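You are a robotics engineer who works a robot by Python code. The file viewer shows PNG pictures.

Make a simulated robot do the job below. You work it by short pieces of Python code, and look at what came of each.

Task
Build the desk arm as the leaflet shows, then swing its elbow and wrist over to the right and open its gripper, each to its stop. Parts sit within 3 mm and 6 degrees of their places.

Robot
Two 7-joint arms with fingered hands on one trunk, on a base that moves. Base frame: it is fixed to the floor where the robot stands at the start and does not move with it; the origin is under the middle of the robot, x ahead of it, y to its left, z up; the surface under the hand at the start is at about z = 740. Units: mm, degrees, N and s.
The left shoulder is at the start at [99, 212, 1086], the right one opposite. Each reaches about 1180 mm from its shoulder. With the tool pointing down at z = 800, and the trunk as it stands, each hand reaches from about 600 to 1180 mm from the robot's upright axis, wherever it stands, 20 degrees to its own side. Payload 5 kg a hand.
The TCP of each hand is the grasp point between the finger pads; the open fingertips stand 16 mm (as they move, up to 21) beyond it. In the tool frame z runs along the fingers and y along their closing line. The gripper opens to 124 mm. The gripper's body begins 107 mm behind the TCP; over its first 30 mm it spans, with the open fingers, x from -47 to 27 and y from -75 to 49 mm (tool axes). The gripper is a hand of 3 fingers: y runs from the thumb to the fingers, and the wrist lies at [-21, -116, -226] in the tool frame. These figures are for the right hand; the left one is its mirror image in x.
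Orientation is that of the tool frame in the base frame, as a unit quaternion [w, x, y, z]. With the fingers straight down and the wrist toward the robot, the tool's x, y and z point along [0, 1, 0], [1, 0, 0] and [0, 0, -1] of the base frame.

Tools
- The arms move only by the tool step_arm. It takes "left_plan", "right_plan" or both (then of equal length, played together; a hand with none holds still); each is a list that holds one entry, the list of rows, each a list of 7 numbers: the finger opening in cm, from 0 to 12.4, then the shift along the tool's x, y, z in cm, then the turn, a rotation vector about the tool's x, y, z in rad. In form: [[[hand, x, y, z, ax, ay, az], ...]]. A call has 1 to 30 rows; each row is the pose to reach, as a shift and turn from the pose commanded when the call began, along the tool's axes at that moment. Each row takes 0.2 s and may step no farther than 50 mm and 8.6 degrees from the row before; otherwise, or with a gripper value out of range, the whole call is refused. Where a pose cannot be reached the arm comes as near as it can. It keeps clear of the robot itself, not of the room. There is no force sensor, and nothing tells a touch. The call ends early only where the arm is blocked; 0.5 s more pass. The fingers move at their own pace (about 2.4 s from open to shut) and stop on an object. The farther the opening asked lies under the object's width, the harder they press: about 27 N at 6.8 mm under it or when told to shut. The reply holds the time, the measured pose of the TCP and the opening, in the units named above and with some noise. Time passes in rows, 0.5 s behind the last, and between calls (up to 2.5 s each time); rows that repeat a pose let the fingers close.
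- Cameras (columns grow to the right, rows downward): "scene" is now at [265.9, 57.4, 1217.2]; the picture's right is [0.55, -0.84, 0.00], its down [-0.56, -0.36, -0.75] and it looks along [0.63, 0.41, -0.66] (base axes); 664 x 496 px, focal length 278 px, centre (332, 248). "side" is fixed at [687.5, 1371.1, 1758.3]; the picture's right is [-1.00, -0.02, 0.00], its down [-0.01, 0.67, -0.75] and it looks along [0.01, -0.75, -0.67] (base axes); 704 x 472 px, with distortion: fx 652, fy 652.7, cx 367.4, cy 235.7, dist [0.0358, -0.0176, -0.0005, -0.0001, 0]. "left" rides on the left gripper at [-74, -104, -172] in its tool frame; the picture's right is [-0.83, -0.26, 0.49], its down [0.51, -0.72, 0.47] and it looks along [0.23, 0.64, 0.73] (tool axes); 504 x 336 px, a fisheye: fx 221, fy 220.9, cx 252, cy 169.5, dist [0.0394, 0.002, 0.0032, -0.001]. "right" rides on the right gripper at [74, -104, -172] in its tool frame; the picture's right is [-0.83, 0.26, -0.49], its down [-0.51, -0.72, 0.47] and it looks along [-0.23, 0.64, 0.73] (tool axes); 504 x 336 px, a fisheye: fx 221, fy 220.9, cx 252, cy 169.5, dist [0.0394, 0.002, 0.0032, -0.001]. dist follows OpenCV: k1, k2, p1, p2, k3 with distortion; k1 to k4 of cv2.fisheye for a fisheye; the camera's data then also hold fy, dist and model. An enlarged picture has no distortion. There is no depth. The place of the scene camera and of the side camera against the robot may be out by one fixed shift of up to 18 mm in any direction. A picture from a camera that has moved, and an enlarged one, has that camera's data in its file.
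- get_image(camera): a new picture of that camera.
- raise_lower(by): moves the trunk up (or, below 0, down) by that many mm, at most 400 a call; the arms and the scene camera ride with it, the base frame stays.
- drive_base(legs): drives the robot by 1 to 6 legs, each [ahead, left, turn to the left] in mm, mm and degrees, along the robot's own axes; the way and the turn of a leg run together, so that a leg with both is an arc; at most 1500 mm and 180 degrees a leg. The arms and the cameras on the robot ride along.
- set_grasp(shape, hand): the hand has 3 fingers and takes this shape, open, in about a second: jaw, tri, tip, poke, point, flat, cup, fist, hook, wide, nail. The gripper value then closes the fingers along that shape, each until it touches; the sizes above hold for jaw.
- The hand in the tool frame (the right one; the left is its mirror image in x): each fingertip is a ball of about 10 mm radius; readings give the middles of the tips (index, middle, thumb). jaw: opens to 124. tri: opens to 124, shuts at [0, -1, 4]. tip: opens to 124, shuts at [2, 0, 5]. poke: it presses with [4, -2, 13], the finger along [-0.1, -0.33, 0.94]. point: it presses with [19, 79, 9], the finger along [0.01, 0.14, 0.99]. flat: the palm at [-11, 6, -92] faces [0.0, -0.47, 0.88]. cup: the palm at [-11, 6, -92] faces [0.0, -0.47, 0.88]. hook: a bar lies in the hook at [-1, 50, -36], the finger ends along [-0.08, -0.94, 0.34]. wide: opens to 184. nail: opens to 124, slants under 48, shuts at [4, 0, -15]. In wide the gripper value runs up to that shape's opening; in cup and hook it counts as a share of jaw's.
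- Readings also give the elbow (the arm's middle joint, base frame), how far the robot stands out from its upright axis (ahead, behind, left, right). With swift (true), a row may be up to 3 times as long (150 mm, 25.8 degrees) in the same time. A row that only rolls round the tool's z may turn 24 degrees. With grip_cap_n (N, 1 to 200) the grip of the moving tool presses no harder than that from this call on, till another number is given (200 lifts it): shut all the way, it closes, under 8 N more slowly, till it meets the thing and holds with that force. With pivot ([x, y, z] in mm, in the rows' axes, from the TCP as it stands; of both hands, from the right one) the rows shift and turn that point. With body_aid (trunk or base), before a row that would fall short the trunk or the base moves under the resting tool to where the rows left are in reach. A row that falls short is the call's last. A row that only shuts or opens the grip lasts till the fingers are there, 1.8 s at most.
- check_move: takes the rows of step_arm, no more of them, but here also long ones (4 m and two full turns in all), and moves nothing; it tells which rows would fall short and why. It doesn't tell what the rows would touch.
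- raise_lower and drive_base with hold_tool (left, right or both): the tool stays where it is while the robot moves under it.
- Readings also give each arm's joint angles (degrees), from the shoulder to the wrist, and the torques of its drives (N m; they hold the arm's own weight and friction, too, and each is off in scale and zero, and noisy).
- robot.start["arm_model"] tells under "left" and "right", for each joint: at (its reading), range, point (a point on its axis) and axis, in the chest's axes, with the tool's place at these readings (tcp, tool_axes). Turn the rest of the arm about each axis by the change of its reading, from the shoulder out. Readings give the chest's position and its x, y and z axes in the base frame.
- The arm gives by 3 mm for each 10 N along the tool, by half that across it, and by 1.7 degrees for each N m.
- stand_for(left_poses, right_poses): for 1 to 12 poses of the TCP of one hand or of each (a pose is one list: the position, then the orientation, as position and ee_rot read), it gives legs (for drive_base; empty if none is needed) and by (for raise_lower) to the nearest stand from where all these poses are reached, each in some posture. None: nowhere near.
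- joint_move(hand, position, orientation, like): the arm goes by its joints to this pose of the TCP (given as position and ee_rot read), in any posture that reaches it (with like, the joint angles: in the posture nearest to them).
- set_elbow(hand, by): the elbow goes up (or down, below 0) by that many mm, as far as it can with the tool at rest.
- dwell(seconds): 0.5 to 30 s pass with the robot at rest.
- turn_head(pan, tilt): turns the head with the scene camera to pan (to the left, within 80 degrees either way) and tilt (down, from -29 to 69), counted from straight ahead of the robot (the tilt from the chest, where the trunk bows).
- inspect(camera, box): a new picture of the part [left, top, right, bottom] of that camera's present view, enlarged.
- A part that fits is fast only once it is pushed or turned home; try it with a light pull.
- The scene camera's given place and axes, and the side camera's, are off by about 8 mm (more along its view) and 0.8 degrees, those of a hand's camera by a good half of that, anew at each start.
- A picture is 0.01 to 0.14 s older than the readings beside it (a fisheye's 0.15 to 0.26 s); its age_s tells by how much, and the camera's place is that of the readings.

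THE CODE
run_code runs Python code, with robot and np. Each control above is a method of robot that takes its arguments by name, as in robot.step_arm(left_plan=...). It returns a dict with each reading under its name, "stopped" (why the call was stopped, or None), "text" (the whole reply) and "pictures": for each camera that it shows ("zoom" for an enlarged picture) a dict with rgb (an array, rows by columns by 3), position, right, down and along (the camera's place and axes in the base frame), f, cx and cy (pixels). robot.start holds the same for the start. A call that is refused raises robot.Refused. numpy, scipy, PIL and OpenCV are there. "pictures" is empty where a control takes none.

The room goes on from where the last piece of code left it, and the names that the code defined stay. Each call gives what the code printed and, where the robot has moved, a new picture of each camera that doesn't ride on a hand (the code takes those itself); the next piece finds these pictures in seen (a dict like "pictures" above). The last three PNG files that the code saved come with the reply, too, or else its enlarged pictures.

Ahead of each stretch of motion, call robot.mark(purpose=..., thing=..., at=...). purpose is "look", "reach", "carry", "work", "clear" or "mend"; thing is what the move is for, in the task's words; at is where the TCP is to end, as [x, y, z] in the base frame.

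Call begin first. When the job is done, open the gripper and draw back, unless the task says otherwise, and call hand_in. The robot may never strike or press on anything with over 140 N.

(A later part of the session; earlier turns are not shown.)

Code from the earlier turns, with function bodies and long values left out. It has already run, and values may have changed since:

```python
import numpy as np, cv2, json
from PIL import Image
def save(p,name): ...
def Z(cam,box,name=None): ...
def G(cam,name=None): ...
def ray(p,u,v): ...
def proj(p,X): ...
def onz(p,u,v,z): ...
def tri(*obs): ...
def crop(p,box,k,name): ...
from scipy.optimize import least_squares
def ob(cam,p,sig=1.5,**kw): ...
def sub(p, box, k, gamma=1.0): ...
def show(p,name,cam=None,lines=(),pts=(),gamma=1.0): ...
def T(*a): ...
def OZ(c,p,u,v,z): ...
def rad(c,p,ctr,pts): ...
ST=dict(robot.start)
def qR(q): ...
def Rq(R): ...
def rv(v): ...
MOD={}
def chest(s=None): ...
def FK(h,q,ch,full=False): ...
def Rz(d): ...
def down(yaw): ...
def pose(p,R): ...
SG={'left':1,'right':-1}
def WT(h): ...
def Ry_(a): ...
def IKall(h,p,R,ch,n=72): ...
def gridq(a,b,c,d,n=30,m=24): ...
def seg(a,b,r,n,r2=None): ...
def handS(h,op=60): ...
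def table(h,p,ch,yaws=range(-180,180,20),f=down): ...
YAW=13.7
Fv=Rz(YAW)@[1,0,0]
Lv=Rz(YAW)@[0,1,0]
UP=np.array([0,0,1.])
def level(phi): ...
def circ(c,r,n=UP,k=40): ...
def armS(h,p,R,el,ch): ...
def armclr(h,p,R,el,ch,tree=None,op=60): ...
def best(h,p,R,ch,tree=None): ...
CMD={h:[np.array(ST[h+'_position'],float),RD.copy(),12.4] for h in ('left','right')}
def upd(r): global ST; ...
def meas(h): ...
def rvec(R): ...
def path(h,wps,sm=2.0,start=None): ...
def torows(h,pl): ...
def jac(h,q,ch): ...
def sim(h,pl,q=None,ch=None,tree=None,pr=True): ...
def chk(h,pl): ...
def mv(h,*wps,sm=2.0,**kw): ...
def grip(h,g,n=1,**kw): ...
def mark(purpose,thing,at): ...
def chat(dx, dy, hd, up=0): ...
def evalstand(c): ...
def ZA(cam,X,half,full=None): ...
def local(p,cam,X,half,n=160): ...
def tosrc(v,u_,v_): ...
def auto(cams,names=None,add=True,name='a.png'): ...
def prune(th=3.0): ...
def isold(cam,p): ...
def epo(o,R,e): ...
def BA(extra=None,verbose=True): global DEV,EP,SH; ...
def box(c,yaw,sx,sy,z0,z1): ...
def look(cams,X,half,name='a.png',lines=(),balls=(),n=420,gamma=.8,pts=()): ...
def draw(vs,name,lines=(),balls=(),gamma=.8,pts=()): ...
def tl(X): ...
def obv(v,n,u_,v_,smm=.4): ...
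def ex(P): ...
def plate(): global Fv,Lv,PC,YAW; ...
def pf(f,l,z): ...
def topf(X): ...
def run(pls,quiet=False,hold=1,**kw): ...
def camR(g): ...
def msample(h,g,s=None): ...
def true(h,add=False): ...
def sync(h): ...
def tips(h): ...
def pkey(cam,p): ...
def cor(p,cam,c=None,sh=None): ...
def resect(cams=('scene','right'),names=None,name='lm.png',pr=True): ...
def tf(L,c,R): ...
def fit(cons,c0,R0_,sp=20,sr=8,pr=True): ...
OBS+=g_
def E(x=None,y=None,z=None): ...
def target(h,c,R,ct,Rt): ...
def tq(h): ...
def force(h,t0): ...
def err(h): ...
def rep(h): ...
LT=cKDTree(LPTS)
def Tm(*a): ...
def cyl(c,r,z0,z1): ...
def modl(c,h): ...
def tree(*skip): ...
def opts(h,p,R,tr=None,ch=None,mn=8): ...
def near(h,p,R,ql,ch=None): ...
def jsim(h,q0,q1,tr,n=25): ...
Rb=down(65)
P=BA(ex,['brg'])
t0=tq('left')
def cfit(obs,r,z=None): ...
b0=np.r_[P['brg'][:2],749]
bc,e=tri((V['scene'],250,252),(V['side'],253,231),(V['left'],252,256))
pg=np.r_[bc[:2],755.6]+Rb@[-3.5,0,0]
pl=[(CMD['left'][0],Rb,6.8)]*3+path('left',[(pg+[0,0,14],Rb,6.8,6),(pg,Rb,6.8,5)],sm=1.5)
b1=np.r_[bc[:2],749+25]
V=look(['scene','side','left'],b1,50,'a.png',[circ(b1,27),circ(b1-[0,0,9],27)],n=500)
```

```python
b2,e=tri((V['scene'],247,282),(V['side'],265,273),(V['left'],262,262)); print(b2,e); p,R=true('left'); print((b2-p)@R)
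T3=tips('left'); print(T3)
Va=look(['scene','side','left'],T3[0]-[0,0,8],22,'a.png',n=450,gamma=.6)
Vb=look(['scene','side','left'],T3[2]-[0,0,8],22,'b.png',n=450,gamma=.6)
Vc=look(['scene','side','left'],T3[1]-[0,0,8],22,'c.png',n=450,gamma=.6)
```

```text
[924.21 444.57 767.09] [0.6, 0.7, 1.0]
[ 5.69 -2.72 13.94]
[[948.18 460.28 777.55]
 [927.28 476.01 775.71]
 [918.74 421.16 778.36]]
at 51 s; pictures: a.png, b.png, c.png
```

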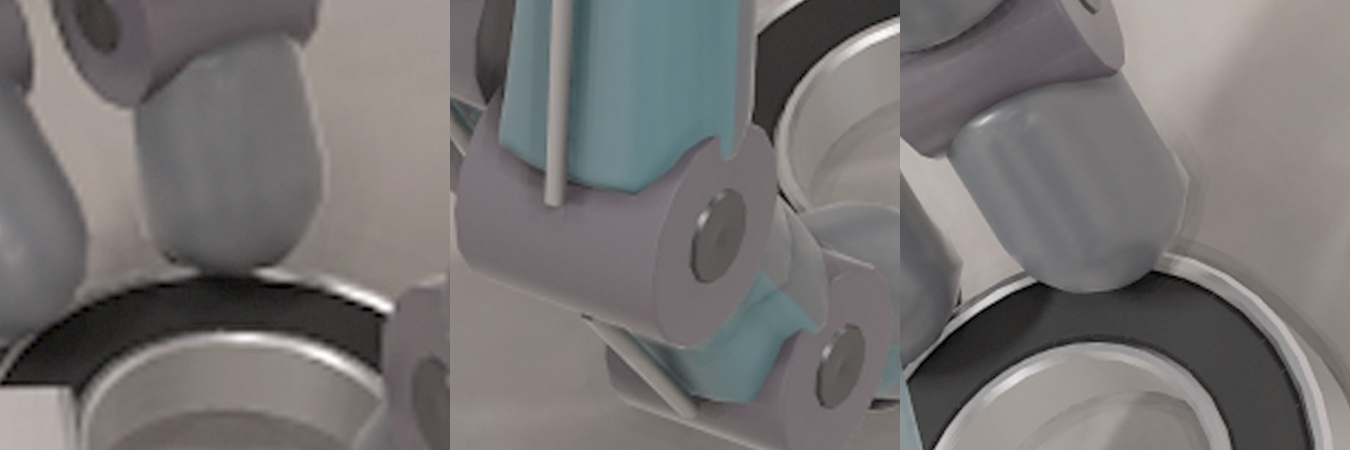

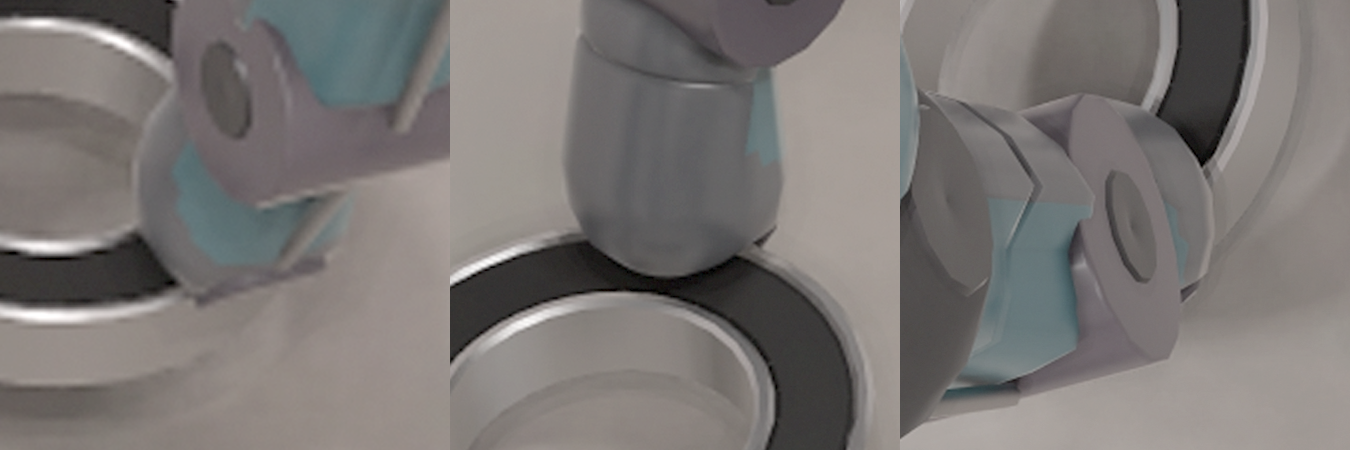

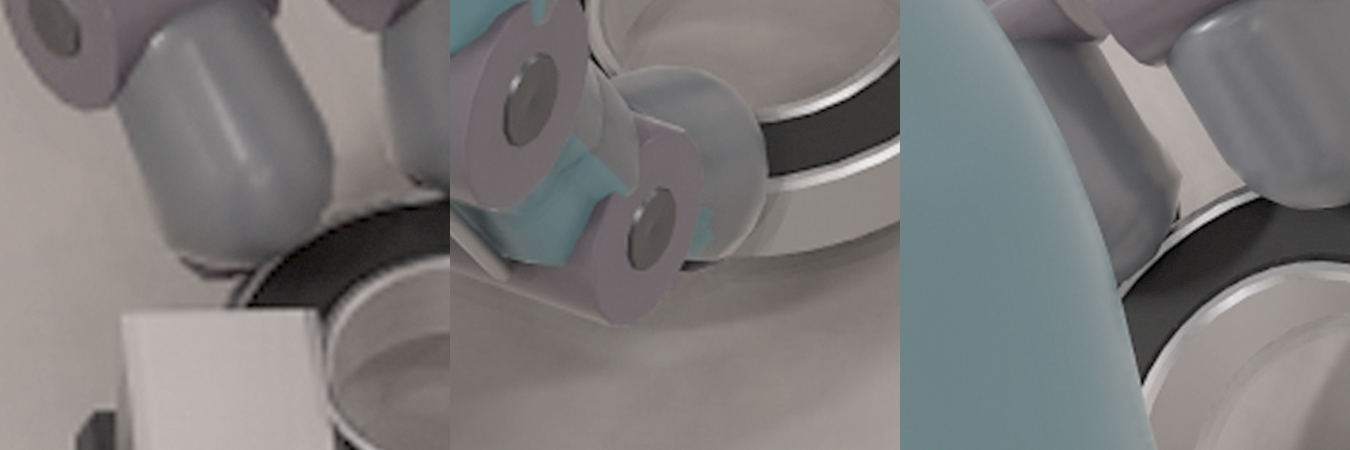

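```python
Va=look(['scene','side','left'],b2,40,'a.png',n=400)
r=robot.dwell(seconds=1.5); upd(r); rep('left')
Vb=look(['scene','side','left'],b2,40,'b.png',[circ(b2,27),circ(b2,15.5)],n=400)
```

```text
left t 52.4 cmd [928.96 443.32 780.6 ] err(f,l,z) [1.37 0.61 0.24] rot [ 0.1 -0.2 -0.1] w 33.9 
  q [ 108.   38. -119.   79.   56.  -74.  122.] el [ 555.  568. 1239.] tips [[-9.4, 21.7, 3.6], [16.2, 27.1, 5.4], [0.7, -26.2, 2.6]]
at 52 s; pictures: scene, side, a.png, b.png
```

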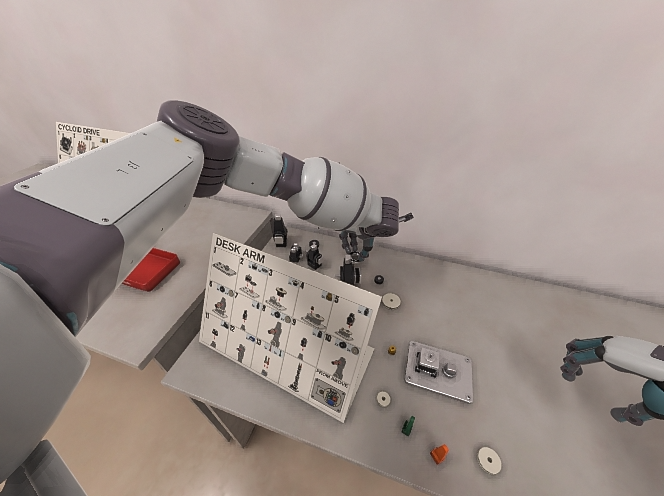

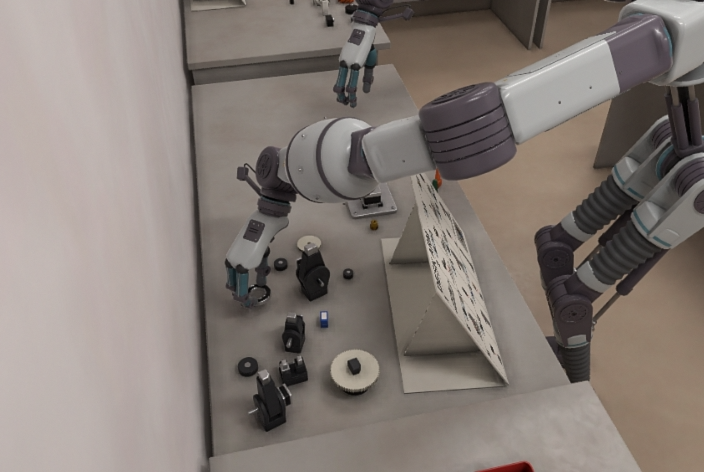

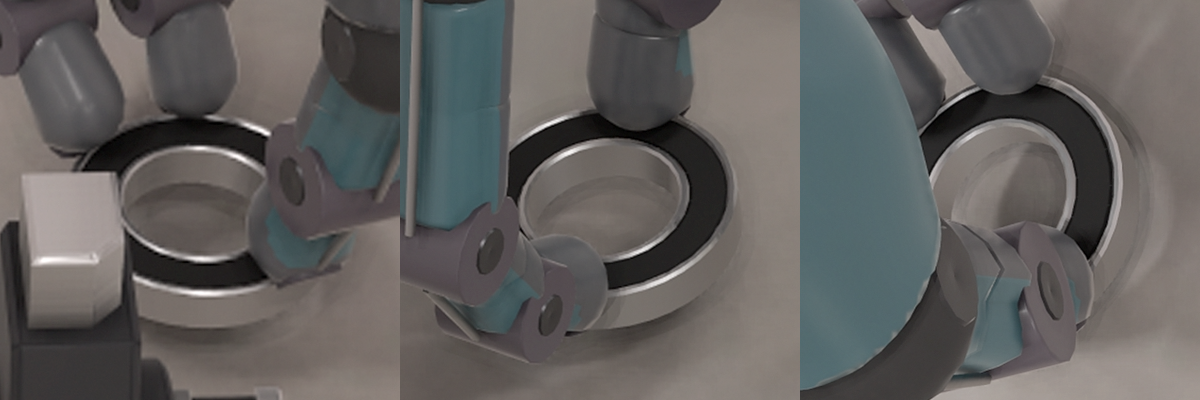

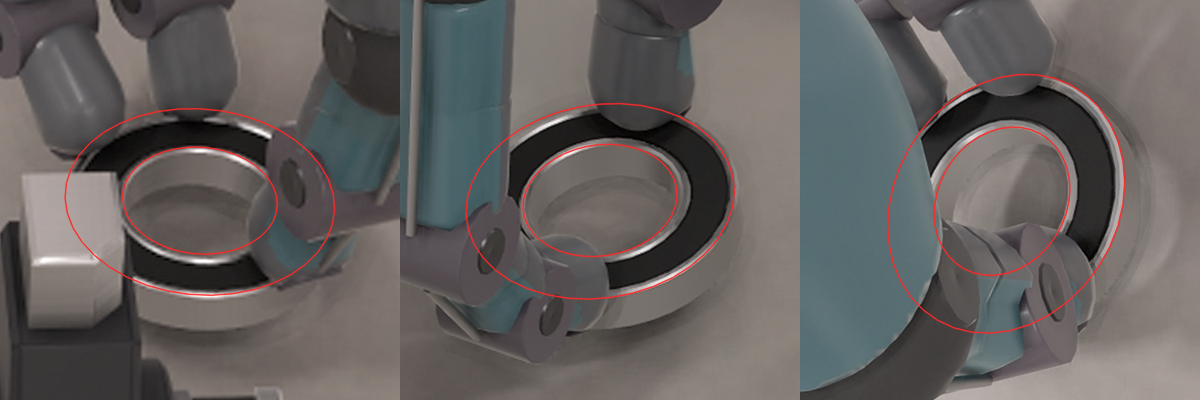

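```python
def cirfit(vs,c,n,rings,it=3,sr=2.0,pr=True,freeR=True,mask=None,sn=10):
    """rings: (radius, offset along n, polarity outward). Finds edges and fits centre and normal."""
    c=np.array(c,float); n=np.array(n,float)/np.linalg.norm(n); rad_=np.array([r[0] for r in rings],float); n0=n.copy()
    a0=np.cross(n,[.3,.5,.81]);a0/=np.linalg.norm(a0);b0=np.cross(n,a0); x=np.r_[c,0,0,rad_]; x0=x.copy()
    def un(x):
        R=rv(np.radians(x[3]*a0+x[4]*b0)); return x[:3],R@n0,R@a0,R@b0
    gs=[cv2.GaussianBlur(v['rgb'].astype(np.float32).mean(2),(0,0),1.2) for v in vs]
    for k in range(it):
        c,n,a,b=un(x); pts=[]; s=np.linspace(-1,1,41)*max(sr*.6**k,.7)
        for v,g in zip(vs,gs):
            for j,(r_,dz,pol) in enumerate(rings):
                cand=[]
                for t in np.linspace(0,2*np.pi,60,endpoint=False):
                    e=np.cos(t)*a+np.sin(t)*b; X=c+n*dz+np.outer(x[5+j]+s,e)
                    if mask is not None and mask(v,X[20]): continue
                    uv=proj(v,X)-.5
                    if uv.min()<1 or uv.max()>g.shape[0]-2: continue
                    pr_=cv2.remap(g,uv[:,0].astype(np.float32)[None],uv[:,1].astype(np.float32)[None],cv2.INTER_LINEAR)[0]
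                    d=np.gradient(pr_)*pol/(np.linalg.norm(uv[1]-uv[0])+1e-6); i=d.argmax()
                    if 1<i<39 and d[i]>2: cand.append((d[i],uv[i]+.5))
                if cand:
                    th=np.percentile([q[0] for q in cand],80)*.35
                    pts+=[(v,j,dz,ray(v,*q[1]),q[1]) for q in cand if q[0]>th]
        O=np.array([p[3][0] for p in pts]);D=np.array([p[3][1] for p in pts]);J=np.array([p[1] for p in pts]);DZ=np.array([p[2] for p in pts])
        def res(x):
            c,n,a,b=un(x); cc=c+DZ[:,None]*n; t=((cc-O)@n)/(D@n); W=O+D*t[:,None]-cc; rr=np.linalg.norm(W,axis=1); e=W/rr[:,None]
            tg=np.cross(n,e); m=np.cross(tg,D); m/=np.linalg.norm(m,axis=1)[:,None]
            return np.r_[(rr-x[5+J])*np.abs((e*m).sum(1))/.2,(x[5:]-rad_)/(.7 if freeR else .02),x[3:5]/sn,(x[:3]-x0[:3])/10]
        so=least_squares(res,x,loss='cauchy',f_scale=1); x=so.x
    c,n,a,b=un(x); e=np.abs(so.fun[:len(pts)])
    if pr: print('circle',c,'plate',topf(c),'normal(f,l,z)',(Rz(-YAW)@n).round(3).tolist(),'r',x[5:],'inliers',(e<1.5).sum(),'/',len(e),'sd',np.sqrt(np.diag(np.linalg.inv(so.jac.T@so.jac)))[:5])
    return c,n,[circ(c+n*r[1],x[5+j],n) for j,r in enumerate(rings)]
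c,n,L=cirfit(list(Vb.values()),b2,UP,[(17.5,0,-1),(25,0,1)]); draw(list(Vb.values()),'a.png',L)
p,R=CMD['left'][:2]; cb=(c-p)@R; nb=n@R; print(cb,nb)
Rs=down(YAW); HUB=pf(0,-21.8,0)
ph=HUB+[0,0,791]-Rs@cb
pl=path('left',[(p+[0,0,30],None,0,10),([890,230,820],down(40),0,22),(ph+Fv*60-Lv*15+[0,0,14],Rs,0,22),(ph+[0,0,12],Rs,0,14),(ph,Rs,0,6)],sm=3); o=sim('left',pl,tree=tree('motor'))
print([ (int(a[4]),int(a[5])) for a in o[::2]])
```

```text
circle [923.47 444.65 766.98] plate [299.67 292.16 766.98] normal(f,l,z) [0.013, -0.03, 0.999] r [17.51 25.43] inliers 128 / 159 sd [0.04 0.05 0.06 0.22 0.22]
[ 5.53 -1.11 13.62] [-0.03 -0.02 -1.  ]
left 32 rows; end q [ 110.   21. -121.  114.   39.  -80.  124.] elbow [ 616.  442. 1247.] maxerr 0.2 margin 26 hand 44 arm 31
[(43, 74), (45, 81), (44, 87), (48, 83), (52, 78), (70, 73), (97, 69), (123, 62), (114, 52), (112, 43), (118, 39), (132, 40), (139, 40), (139, 40), (125, 37), (122, 32)]
at 52 s; pictures: a.png
```

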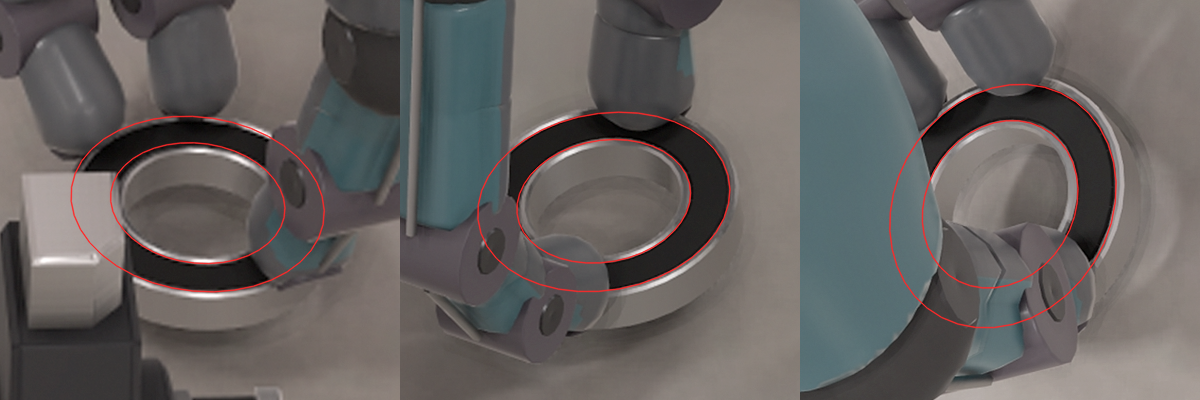

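```python
def align(a,b):
    a=a/np.linalg.norm(a);b=b/np.linalg.norm(b); v=np.cross(a,b); s=np.linalg.norm(v)
    return np.eye(3) if s<1e-9 else rv(v/s*np.arctan2(s,a@b))
for y in (14,24,34):
    Rs=down(y); Rs=align(Rs@nb,UP)@Rs; ph=HUB+[0,0,791]-Rs@cb
    pl=path('left',[(p+[0,0,30],None,0,10),([890,230,820],down(45),0,22),(ph+Fv*60-Lv*15+[0,0,14],Rs,0,22),(ph+[0,0,12],Rs,0,14),(ph-[0,0,36],Rs,0,6)],sm=3); o=sim('left',pl,tree=tree('motor'))
    H=handS('left',34); Hw=H[:,:3]@Rs.T+ph-[0,0,32]; mb=np.array([topf(a) for a in Hw]); d=np.maximum(np.abs(mb-[0,31.3,769])-[21,21,19],0)
    print(y,'motor gap',(np.linalg.norm(d,axis=1)-H[:,3]).min())
```

```text
left 38 rows; end q [ 107.   21. -123.  112.   36.  -77.  125.] elbow [ 613.  443. 1223.] maxerr 0.2 margin 24 hand 44 arm 3
14 motor gap 11.50099472419878
left 38 rows; end q [ 107.   19. -121.  110.   40.  -83.  132.] elbow [ 616.  427. 1216.] maxerr 0.2 margin 26 hand 44 arm 10
24 motor gap 6.142886744179496
left 38 rows; end q [ 106.   17. -120.  108.   45.  -88.  139.] elbow [ 619.  413. 1209.] maxerr 0.2 margin 26 hand 44 arm 18
34 motor gap -0.24732514591628707
at 52 s; pictures: none, as the robot has not moved
```

```python
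def swiv(h,p,R,q,tr=None,n=90):
    Q,EL,mg=IKall(h,np.array(p,float),R,chest(),n); k=np.abs(Q-q).max(1)<45
    for a,e,m in sorted(zip(Q[k],EL[k],mg[k]),key=lambda t:t[1][2]): print('  ',a.round(),e.round(),'m',int(m),'clr',int(armclr(h,p,R,e,chest(),tr or LT)[1]))
Rs=down(22); Rs=align(Rs@nb,UP)@Rs; ph=HUB+[0,0,791]-Rs@cb
swiv('left',ph-[0,0,33],Rs,np.array([107,19,-121,110,40,-83,132]))
print(); swiv('left',*CMD['left'][:2],np.array(ST['left_joint angles']))
```

```text
[ 69.  26. -78. 111.  14. -99.  97.] [485. 476. 980.] m 15 clr -18
   [ 72.  26. -82. 111.  17. -99. 100.] [500. 480. 999.] m 16 clr -20
   [ 76.  26. -86. 111.  19. -98. 103.] [ 514.  483. 1019.] m 17 clr -21
   [ 79.  27. -90. 111.  22. -96. 107.] [ 528.  484. 1040.] m 18 clr -22
   [ 83.  26. -94. 111.  24. -95. 110.] [ 542.  483. 1061.] m 20 clr -22
   [ 86.  26. -98. 111.  27. -94. 113.] [ 555.  481. 1082.] m 21 clr -22
   [  90.   26. -102.  111.   29.  -92.  116.] [ 566.  477. 1104.] m 23 clr -20
   [  93.   25. -105.  111.   31.  -90.  119.] [ 578.  472. 1126.] m 24 clr -17
   [  97.   24. -109.  111.   33.  -88.  122.] [ 588.  465. 1147.] m 26 clr -12
   [ 100.   23. -113.  111.   35.  -87.  124.] [ 597.  457. 1169.] m 28 clr -7
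   [ 103.   21. -117.  111.   37.  -85.  127.] [ 606.  447. 1190.] m 30 clr 0
   [ 106.   20. -120.  111.   39.  -82.  130.] [ 613.  436. 1211.] m 26 clr 7
   [ 109.   18. -123.  111.   40.  -80.  133.] [ 619.  423. 1232.] m 23 clr 15
   [ 111.   16. -127.  111.   42.  -78.  135.] [ 625.  410. 1252.] m 20 clr 23
   [ 114.   14. -130.  111.   43.  -76.  138.] [ 629.  395. 1272.] m 17 clr 31
   [ 117.   12. -133.  111.   45.  -73.  140.] [ 632.  379. 1291.] m 14 clr 40
   [ 119.   10. -136.  111.   46.  -71.  143.] [ 634.  362. 1309.] m 11 clr 49
   [ 121.    8. -139.  111.   47.  -68.  145.] [ 635.  344. 1326.] m 8 clr 58
   [ 123.    5. -141.  111.   49.  -66.  148.] [ 634.  325. 1342.] m 5 clr 67
   [ 125.    3. -144.  111.   50.  -63.  150.] [ 633.  305. 1357.] m 3 clr 75
   [ 127.    0. -146.  111.   51.  -61.  153.] [ 630.  284. 1371.] m 0 clr 84

   [ 81.  40. -74.  79.  32. -90. 105.] [ 495.  583. 1091.] m 25 clr -5
   [ 85.  41. -79.  79.  35. -88. 108.] [ 502.  586. 1108.] m 26 clr 5
   [ 88.  41. -84.  79.  38. -87. 110.] [ 508.  588. 1125.] m 28 clr 17
   [ 91.  41. -90.  79.  41. -85. 112.] [ 515.  589. 1142.] m 29 clr 28
   [ 94.  41. -95.  79.  43. -83. 114.] [ 522.  588. 1159.] m 31 clr 37
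   [  97.   41. -100.   79.   46.  -81.  116.] [ 529.  587. 1176.] m 33 clr 47
   [ 101.   40. -105.   79.   49.  -80.  117.] [ 536.  583. 1193.] m 35 clr 55
   [ 104.   39. -111.   79.   51.  -77.  119.] [ 542.  579. 1210.] m 36 clr 62
   [ 106.   38. -115.   79.   54.  -75.  121.] [ 549.  574. 1226.] m 31 clr 69
   [ 109.   37. -120.   79.   57.  -73.  122.] [ 556.  567. 1241.] m 26 clr 76
   [ 112.   36. -125.   79.   59.  -71.  124.] [ 562.  559. 1257.] m 21 clr 82
   [ 114.   34. -130.   79.   62.  -69.  125.] [ 569.  550. 1271.] m 17 clr 88
   [ 116.   33. -134.   79.   64.  -66.  126.] [ 575.  539. 1285.] m 13 clr 92
   [ 118.   31. -138.   79.   67.  -64.  128.] [ 581.  528. 1299.] m 8 clr 97
   [ 120.   29. -142.   79.   69.  -62.  129.] [ 587.  516. 1311.] m 4 clr 101
   [ 122.   27. -146.   79.   72.  -59.  130.] [ 592.  503. 1323.] m 0 clr 104
at 52 s; pictures: none, as the robot has not moved
```

```python
mark('carry','bearing',ph)
r=robot.set_elbow(hand='left',by=45); upd(r); print(r['stopped']); rep('left')
wp=[(p+[0,0,30],None,0,10),([890,230,820],down(45),0,24),(ph+Fv*60-Lv*15+[0,0,14],Rs,0,24),(ph+[0,0,12],Rs,0,14),(ph,Rs,0,6)]
o=sim('left',path('left',wp+[(ph-[0,0,36],Rs,0,6)],sm=3),tree=tree('motor'))
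assert min(a[5] for a in o)>25 and ST['left_gripper_width']>28
mv('left',*wp,sm=3)
g_=resect(('scene','left','right'))
cg=CMD['left'][0]+CMD['left'][1]@cb
V=look(['scene','side','left','right'],cg,42,'a.png',n=420)
c,n,L=cirfit([v for v in V.values() if v],cg,UP,[(17.5,0,-1),(25.4,0,1)]); draw([v for v in V.values() if v],'a.png',L+[circ(HUB+[0,0,760.5],15)])
```

```text
None
left t 53.6 cmd [928.96 443.32 780.6 ] err(f,l,z) [1.01 1.   0.2 ] rot [ 0.  -0.2 -0. ] w 33.4 
  q [ 116.   33. -133.   79.   64.  -67.  126.] el [ 574.  542. 1285.] tips [[-9.4, 21.7, 3.6], [16.2, 27.1, 5.4], [0.7, -26.2, 2.6]]
left 36 rows; end q [ 116.   13. -132.  111.   44.  -74.  139.] elbow [ 630.  385. 1280.] maxerr 0.2 margin 14 hand 44 arm 35
left t 60.3 cmd [710.76  63.85 804.75] err(f,l,z) [-1.54 -0.15 -0.73] rot [-0.1  0.3 -0. ] w 33.6 
  q [ 112.   19. -122.  114.   43.  -81.  132.] el [ 619.  432. 1252.] tips [[-9.4, 21.7, 3.6], [16.2, 27.1, 5.4], [1.6, -25.8, 3.1]]
scene dev [-0.06  0.03 -0.49  0.   -0.02  0.04] {'TL': 0.1, 'BL': 0.3, 'BR': 0.4, 'discB': 0.1, 'disc3': 0.1, 'cap1': 0.4, 'pin': 0.1}
left dev [-0.71  0.4   0.65  0.02 -0.02  0.  ] {'TR': 0.4, 'BL': 0.1, 'BR': 0.5, 'disc3': 0.5, 'pin': 0.5}
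right dev [-0.03 -0.71  0.42  0.03 -0.1  -0.01] {'TL': 0.4, 'TR': 0.4, 'BL': 0.3, 'BR': 0.1, 'discB': 1.0, 'disc3': 0.3, 'cap1': 0.2}
circle [703.94  67.99 790.92] plate [ -3.6  -21.05 790.92] normal(f,l,z) [0.02, 0.006, 1.0] r [17.28 25.3 ] inliers 186 / 239 sd [0.05 0.04 0.04 0.17 0.22]
at 60 s; pictures: scene, side, lm.png, a.png
```

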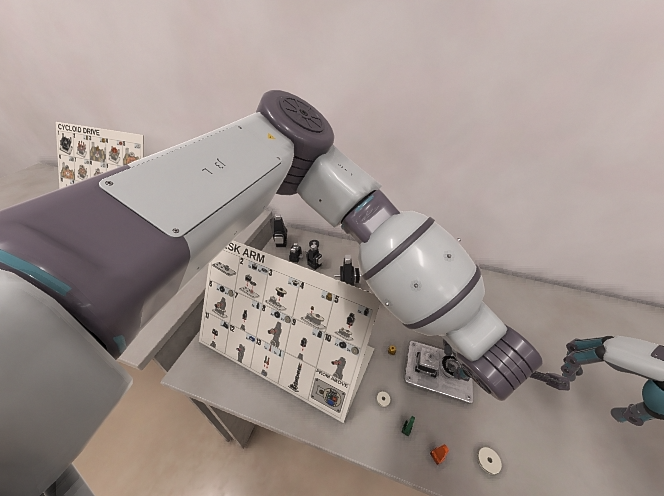

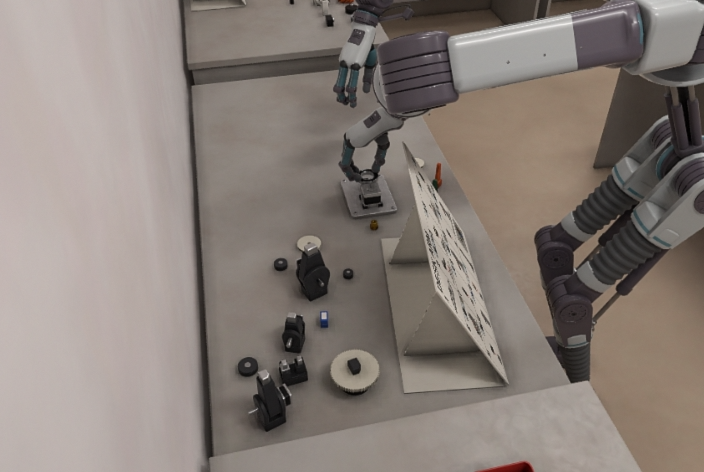

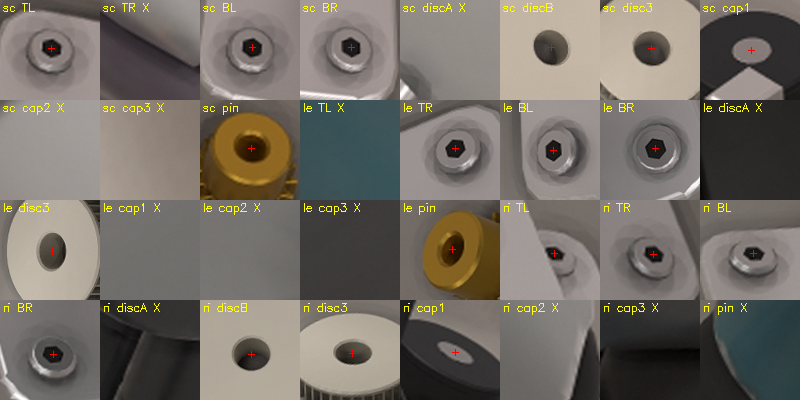

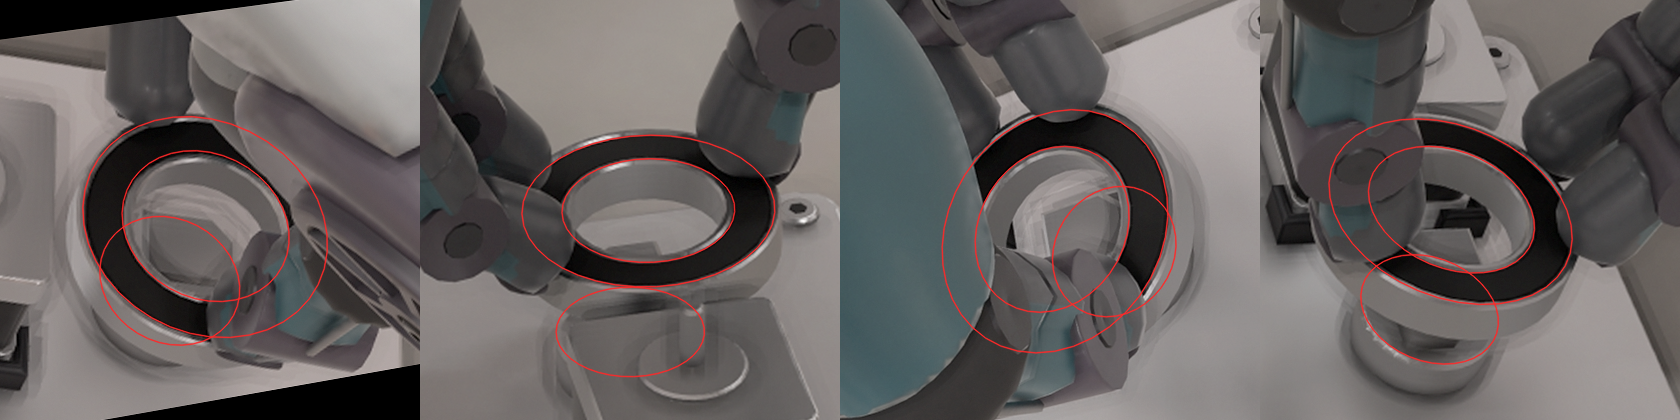

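```python
OBS+=g_
HUB=pf(0,-21.9,0)
mark('carry','bearing',HUB+[0,0,773])
r=robot.set_elbow(hand='left',by=55); upd(r)
A=align(n,UP); p1=HUB+[0,0,787]+A@(CMD['left'][0]-c); R1=A@CMD['left'][1]
wp=[(p1,R1,0,3),(p1-[0,0,14],R1,0,6),(p1-[0,0,27.5],R1,0,3.5)]
o=sim('left',path('left',wp,sm=1.5),tree=tree('motor')); t0=tq('left')
mv('left',*wp,sm=1.5); print(force('left',t0))
print('clear',armclr('left',*CMD['left'][:2],np.array(ST['left_elbow']),chest()))
resect(('scene','left'),['TL','TR','BL','BR','pin','disc3'],pr=False)
cg=HUB+[0,0,759.5]
V=look(['scene','left','right'],cg,42,'a.png',n=420)
c,n,L=cirfit([v for v in V.values() if v],cg,UP,[(17.4,0,-1),(25.4,0,1)]); draw([v for v in V.values() if v],'a.png',L)
```

```text
left 10 rows; end q [ 115.   13. -132.  111.   43.  -76.  140.] elbow [ 632.  382. 1283.] maxerr 0.0 margin 15 hand 117 arm 38
left t 63.8 cmd [714.2   63.73 773.41] err(f,l,z) [0.18 0.52 0.53] rot [0.  0.1 0. ] w 33.5 
  q [ 110.   17. -126.  111.   41.  -80.  135.] el [ 624.  413. 1246.] tips [[-9.4, 21.7, 3.6], [16.2, 27.1, 5.4], [1.6, -25.8, 3.1]]
[-0.73 -1.02  0.11]
clear (np.float64(145.60128195986928), np.float64(21.67003741415141))
circle [708.57  67.96 758.8 ] plate [  0.89 -22.19 758.8 ] normal(f,l,z) [-0.016, -0.002, 1.0] r [17.09 24.87] inliers 130 / 165 sd [0.09 0.06 0.14 0.31 0.28]
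at 64 s; pictures: scene, side, lm.png, a.png
```

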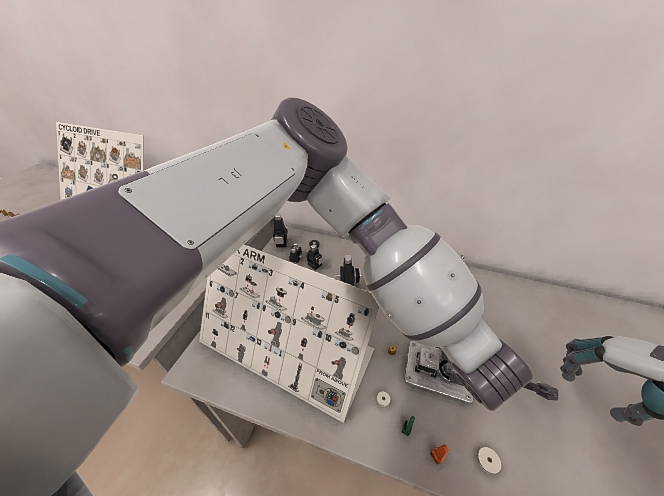

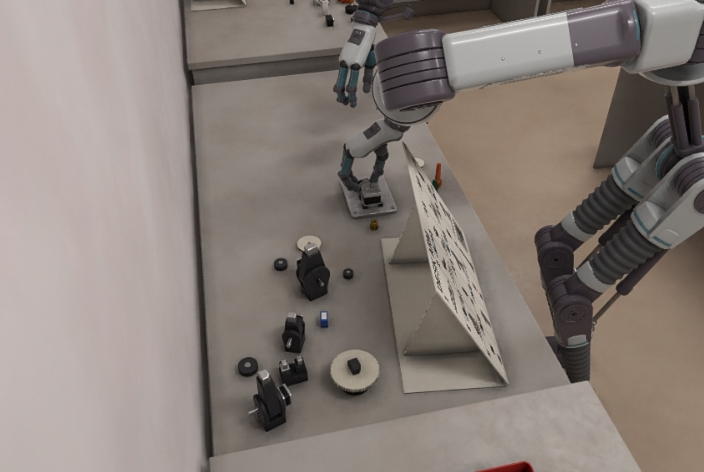

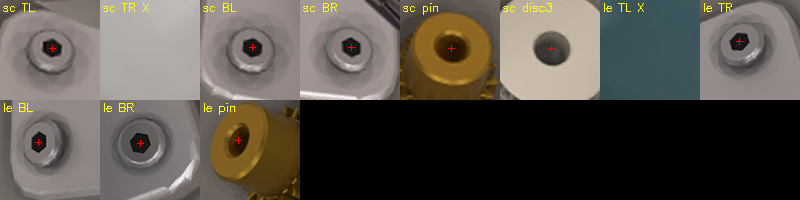

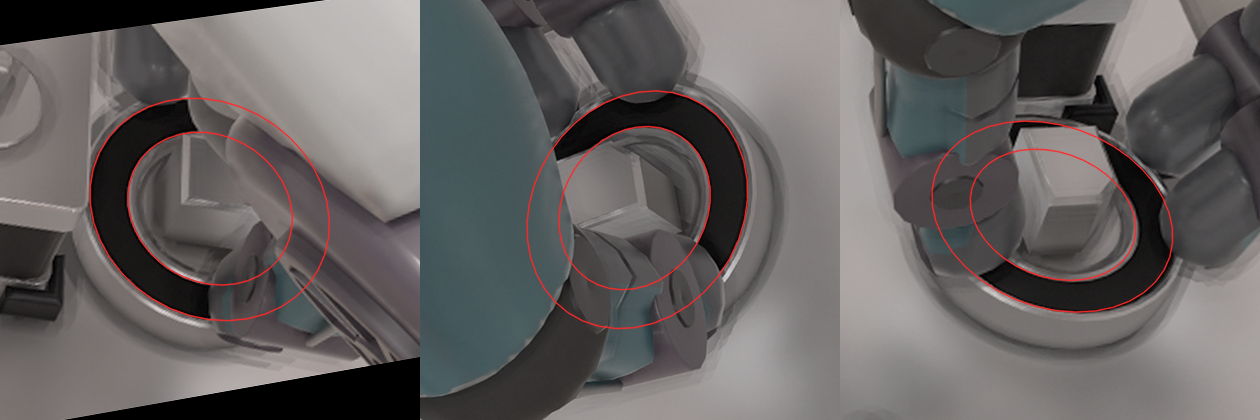

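```python
A_=armS('left',*CMD['left'][:2],np.array(ST['left_elbow']),chest())
V=look(['scene','side','right'],P['lftr']+[0,-30,50],170,'a.png',n=500)
ims=[]
for v in V.values():
    if v:
        draw([v],'tmp.png',[circ(s[:3],s[3],s[:3]-v['position']) for s in A_[:9]],pts=[P['lftr']]); ims.append(np.array(Image.open('tmp.png')))
import os; os.remove('tmp.png')
Image.fromarray(np.hstack(ims)).save('a.png')
print([round(LT.query(s[:3])[0]-s[3]) for s in A_[:12]])
```

```text
[146, 113, 76, 40, 22, 31, 57, 85, 109, 131, 153, 175]
at 64 s; pictures: a.png
```

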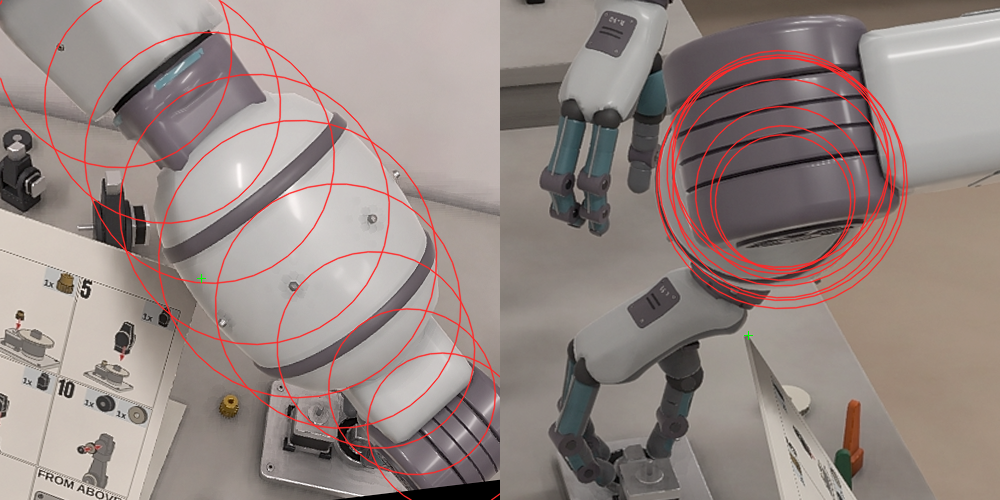

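```python
def armS(h,p,R,el,ch):
    S=ch[0]+ch[1]@np.array([20,211.7*SG[h],0]); w=p+R@WT(h)
    F=seg(w,el,0,14); F[:,3]=np.interp(np.linspace(0,443,14),[0,60,110,170,210,260,300,443],[50,50,70,81,78,55,55,68])
    return np.vstack([F,seg(el,S,70,8,70)])
pz=CMD['left'][0].copy()
mark('work','bearing',pz-[0,0,8])
mv('left',(pz-[0,0,8],None,0,3),sm=1); print(force('left',t0))
Va=look(['right'],cg,36,'a.png',n=420); ca=cirfit([Va['right']],cg,UP,[(17.4,0,-1),(25.4,0,1)],freeR=False)
mv('left',(pz+[0,0,3],None,0,4),sm=1); print(force('left',t0))
Vb=look(['right'],cg,36,'a.png',n=420)
draw([Va['right'],Vb['right']],'a.png',ca[2])
```

```text
left t 64.9 cmd [714.2   63.73 765.41] err(f,l,z) [0.77 0.45 6.61] rot [0.1 0.1 0.1] w 33.8 
  q [ 110.   17. -126.  110.   41.  -80.  134.] el [ 623.  411. 1244.] tips [[-9.4, 21.7, 3.6], [16.2, 27.1, 5.4], [1.6, -25.8, 3.1]]
[ -0.49  -2.06 -14.82]
circle [705.36  59.38 769.09] plate [ -4.28 -29.75 769.09] normal(f,l,z) [0.051, 0.003, 0.999] r [17.72 25.4 ] inliers 53 / 55 sd [1.07 2.63 2.94 0.62 0.49]
left t 66.1 cmd [714.2   63.73 776.41] err(f,l,z) [-0.37  0.33  0.02] rot [-0.   0.  -0.2] w 33.3 
  q [ 111.   17. -126.  111.   41.  -80.  135.] el [ 623.  412. 1250.] tips [[-9.4, 21.7, 3.6], [16.2, 27.1, 5.4], [1.6, -25.8, 3.1]]
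[-1.33 -0.46  1.46]
at 66 s; pictures: scene, side, a.png
```

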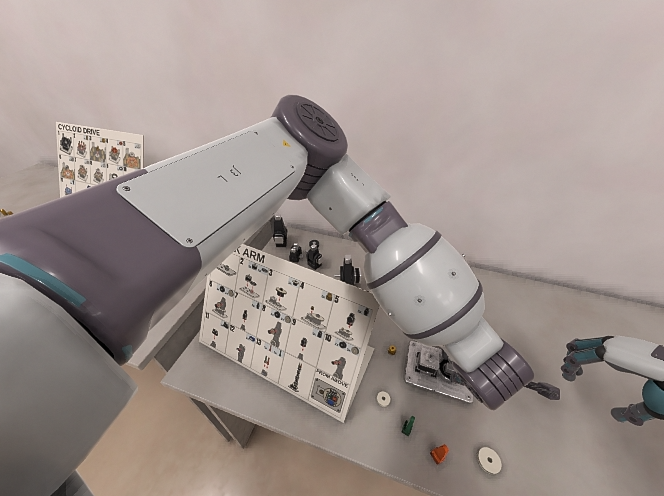

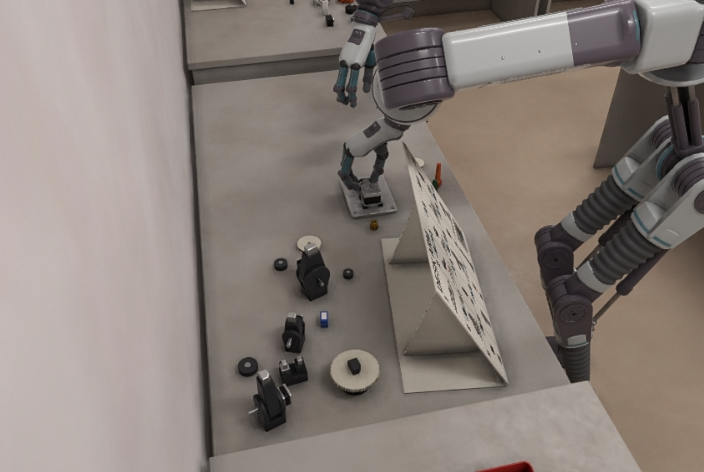

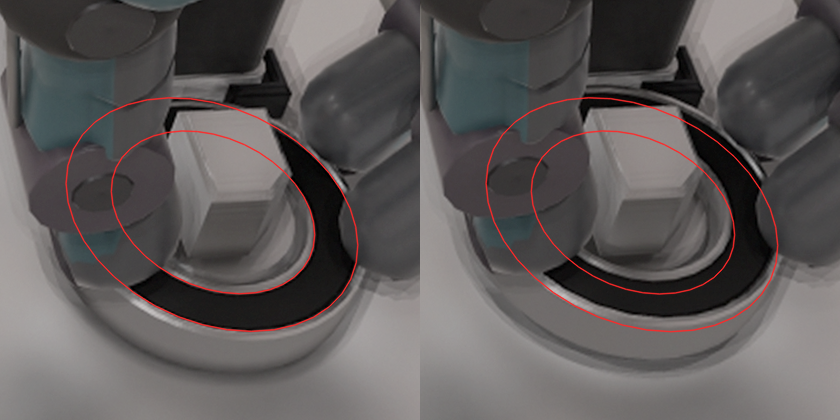

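```python
mark('clear','bearing',pz-[0,0,0.3])
mv('left',(pz-[0,0,0.3],None,0,3),sm=1,hold=0,quiet=True)
grip('left',5.8,hold=0)
def sim(h,pl,q=None,ch=None,tree=None,pr=True,held=None):
    ch=ch or chest(); q=np.array(ST[h+'_joint angles'] if q is None else q,float); rg=MOD[h]['rng']; out=[]
    for p,R,g in pl:
        pc,Rc,pts,J=jac(h,q,ch); N=np.eye(7)-np.linalg.pinv(J)@J
        push=np.maximum(0,21-(q-rg[:,0]))-np.maximum(0,21-(rg[:,1]-q)); q=q+np.clip(N@push*.5,-3,3); q0=q.copy()
        for it in range(14):
            pc,Rc,pts,J=jac(h,q,ch); e=np.r_[(p-pc)/300,rvec(R@Rc.T)]
            if np.linalg.norm(e)<1e-3: break
            w=np.ones(7)
            for _ in range(3):
                dq=np.degrees(w*(J.T@np.linalg.solve((J*w)@J.T+1e-4*np.eye(6),e*min(1,.06/np.linalg.norm(e)))))
                bad=((q+dq<rg[:,0]+2)&(dq<0))|((q+dq>rg[:,1]-2)&(dq>0))
                if not (bad&(w>0.01)).any(): break
                w[bad]=1e-4
            q=q+dq
        pc,Rc,pts,J=jac(h,q,ch); c=armclr(h,pc,Rc,pts[3],ch,tree,max(g*10,held or 30))
        out.append((q.copy(),pts[3],np.linalg.norm(p-pc)+np.degrees(np.linalg.norm(rvec(R@Rc.T))),np.minimum(q-rg[:,0],rg[:,1]-q).min(),c[0],c[1],np.abs(q-q0).max()))
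    if pr: print(h,len(pl),'rows; end q',out[-1][0].round(),'elbow',out[-1][1].round(),'maxerr %.1f margin %.0f hand %.0f arm %.0f dq %.0f'%(max(o[2] for o in out),min(o[3] for o in out),min(o[4] for o in out),min(o[5] for o in out),max(o[6] for o in out)))
    return out
TT=np.array([718.7,641.3,0]); p0=CMD['left'][0].copy()
for y in (-110,-118,-130):
    Rt=down(y); pt=TT+[0,0,783]+Rt@[-3.5,0,0]
    wp=[(p0+[0,0,55],None,5.8,18),([810,220,940],down(-25),11,40),([775,480,950],down(-90),11,40),(pt+[0,0,100],Rt,11,40),(pt,Rt,11,20)]
    o=sim('left',path('left',wp,sm=3),tree=tree('motor','tt'))
    Rp=down(y+167); pp=HUB+[0,0,802]+Rp@[-3.5,0,0]
    wp2=[(pt+[0,0,100],None,0,20),([775,520,990],down(-85),0,40),([810,250,980],down(-25),0,40),(pp+[20,0,70],Rp,0,40),(pp,Rp,0,20)]
    o2=sim('left',path('left',wp2,sm=3,start=(pt,Rt,0)),o[-1][0],tree=tree('motor','tt'),held=92)
V=look(['scene','left','right'],HUB+[0,0,759],42,'a.png',n=400)
```

```text
left t 68.0 cmd [714.2   63.73 773.11] err(f,l,z) [-0.04 -0.95  0.15] rot [ 0.1  0.  -0.1] w 57.3 
  q [ 111.   17. -126.  111.   41.  -80.  135.] el [ 625.  409. 1245.] tips [[-8.4, 38.4, 5.3], [15.2, 38.7, 5.3], [-0.1, -40.0, 2.7]]
left 31 rows; end q [ 106.   63. -118.   67.  138.  -75. -124.] elbow [ 398.  715. 1240.] maxerr 0.2 margin 2 hand 49 arm 29 dq 31
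left 35 rows; end q [ 108.   13. -117.  104.   61.  -97.  155.] elbow [ 629.  375. 1230.] maxerr 0.3 margin 14 hand 54 arm 47 dq 24
left 31 rows; end q [ 106.   61. -118.   65.  136.  -79. -130.] elbow [ 411.  707. 1238.] maxerr 0.2 margin 2 hand 42 arm 29 dq 31
left 34 rows; end q [ 108.   14. -118.  106.   56.  -95.  149.] elbow [ 627.  387. 1229.] maxerr 0.3 margin 14 hand 48 arm 47 dq 24
left 32 rows; end q [ 106.   59. -119.   64.  132.  -84. -138.] elbow [ 427.  696. 1236.] maxerr 0.3 margin 3 hand 34 arm 29 dq 31
left 34 rows; end q [ 107.   17. -117.  109.   49.  -93.  140.] elbow [ 621.  410. 1223.] maxerr 0.3 margin 14 hand 41 arm 45 dq 24
at 68 s; pictures: scene, side, a.png
```

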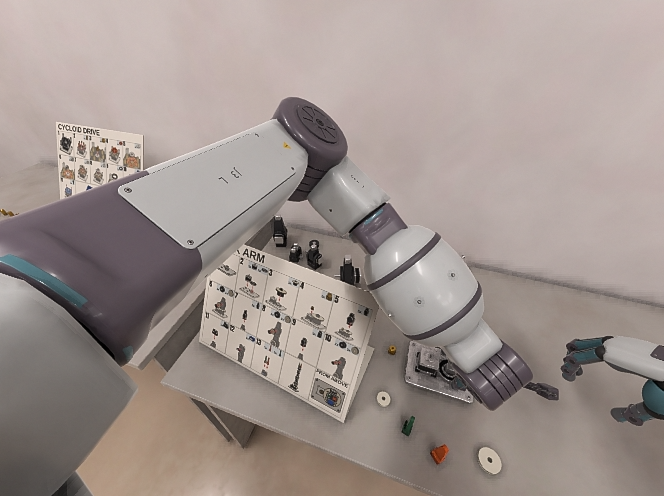

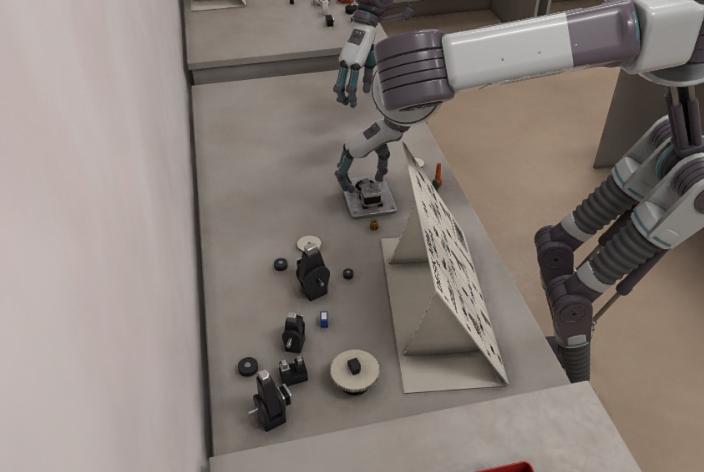

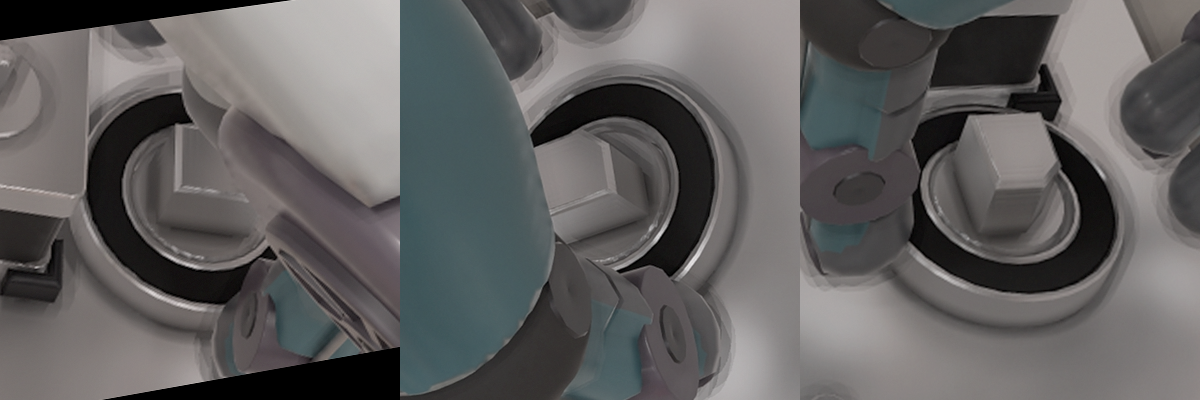

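```python
y=-118; Rt=down(y); pt=TT+[0,0,783]+Rt@[-3.5,0,0]
for z1,z2,y1,y2 in [(1000,1030,0,-80),(1040,1060,0,-80),(1000,1040,10,-60),(1040,1040,-30,-100),(1080,1060,-20,-100)]:
    wp=[(p0+[0,0,55],None,5.8,18),([800,220,z1],down(y1),11,42),([770,500,z2],down(y2),11,42),(pt+[0,0,110],Rt,11,40),(pt+[0,0,50],Rt,11,20)]
    o=sim('left',path('left',wp,sm=3),tree=tree('motor','tt')); print('   q5max',max(a[0][4] for a in o).round(),'q6max',max(a[0][5] for a in o).round())
```

```text
left 31 rows; end q [ 112.   64. -120.   69.  135.  -81. -127.] elbow [ 396.  718. 1264.] maxerr 0.3 margin 13 hand 59 arm 29 dq 21
   q5max 135.0 q6max -33.0
left 33 rows; end q [ 112.   64. -120.   69.  135.  -81. -127.] elbow [ 397.  718. 1264.] maxerr 0.2 margin 17 hand 59 arm 28 dq 18
   q5max 135.0 q6max -38.0
left 33 rows; end q [ 113.   64. -121.   69.  136.  -81. -127.] elbow [ 398.  717. 1267.] maxerr 0.2 margin 15 hand 59 arm 28 dq 20
   q5max 136.0 q6max -37.0
left 31 rows; end q [ 111.   64. -119.   69.  134.  -81. -126.] elbow [ 395.  719. 1261.] maxerr 0.2 margin 12 hand 59 arm 29 dq 22
   q5max 135.0 q6max -30.0
left 33 rows; end q [ 111.   64. -118.   69.  134.  -81. -126.] elbow [ 395.  719. 1260.] maxerr 0.3 margin 18 hand 59 arm 29 dq 19
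   q5max 135.0 q6max -37.0
at 68 s; pictures: none, as the robot has not moved
```

```python
wp=[(p0+[0,0,55],None,5.8,18),([800,220,1040],down(0),11,42),([770,500,1060],down(-80),11,42),(pt+[0,0,110],Rt,11,40),(pt+[0,0,50],Rt,11,20)]
mark('reach','turntable',pt+[0,0,50])
mv('left',*wp,sm=3)
print('clear',armclr('left',*CMD['left'][:2],np.array(ST['left_elbow']),chest()))
g_=resect(('left',),name='lm.png'); lB=G('left','b.png')
tc=TT+[0,0,782]
TTM=[circ([0,0,41.5],46),circ([0,0,33.5],46),np.array([[-8.5,12,55.5],[8.5,12,55.5],[8.5,-7,55.5],[3.5,-12,55.5],[-8.5,-12,55.5],[-8.5,12,55.5]])]
V=look(['side','left'],tc,58,'a.png',tf(TTM,TT+[0,0,740.5],Rz(206.7)),n=700)
```

```text
left t 75.3 cmd [715.61 642.94 833.  ] err(f,l,z) [ 0.77 -1.88  0.79] rot [ 0.1 -0.1 -0.1] w 109.4 
  q [ 109.   64. -115.   69.  132.  -82. -125.] el [ 392.  716. 1257.] tips [[-8.7, 63.5, 4.5], [15.9, 63.9, 4.7], [-0.1, -65.2, 3.4]]
clear (np.float64(72.37388275731794), np.float64(74.21269294070817))
left dev [ 0.38  0.27 -0.5   0.03 -0.02 -0.07] {'discB': 0.2, 'cap1': 0.2}
at 75 s; pictures: scene, side, lm.png, b.png, a.png
```

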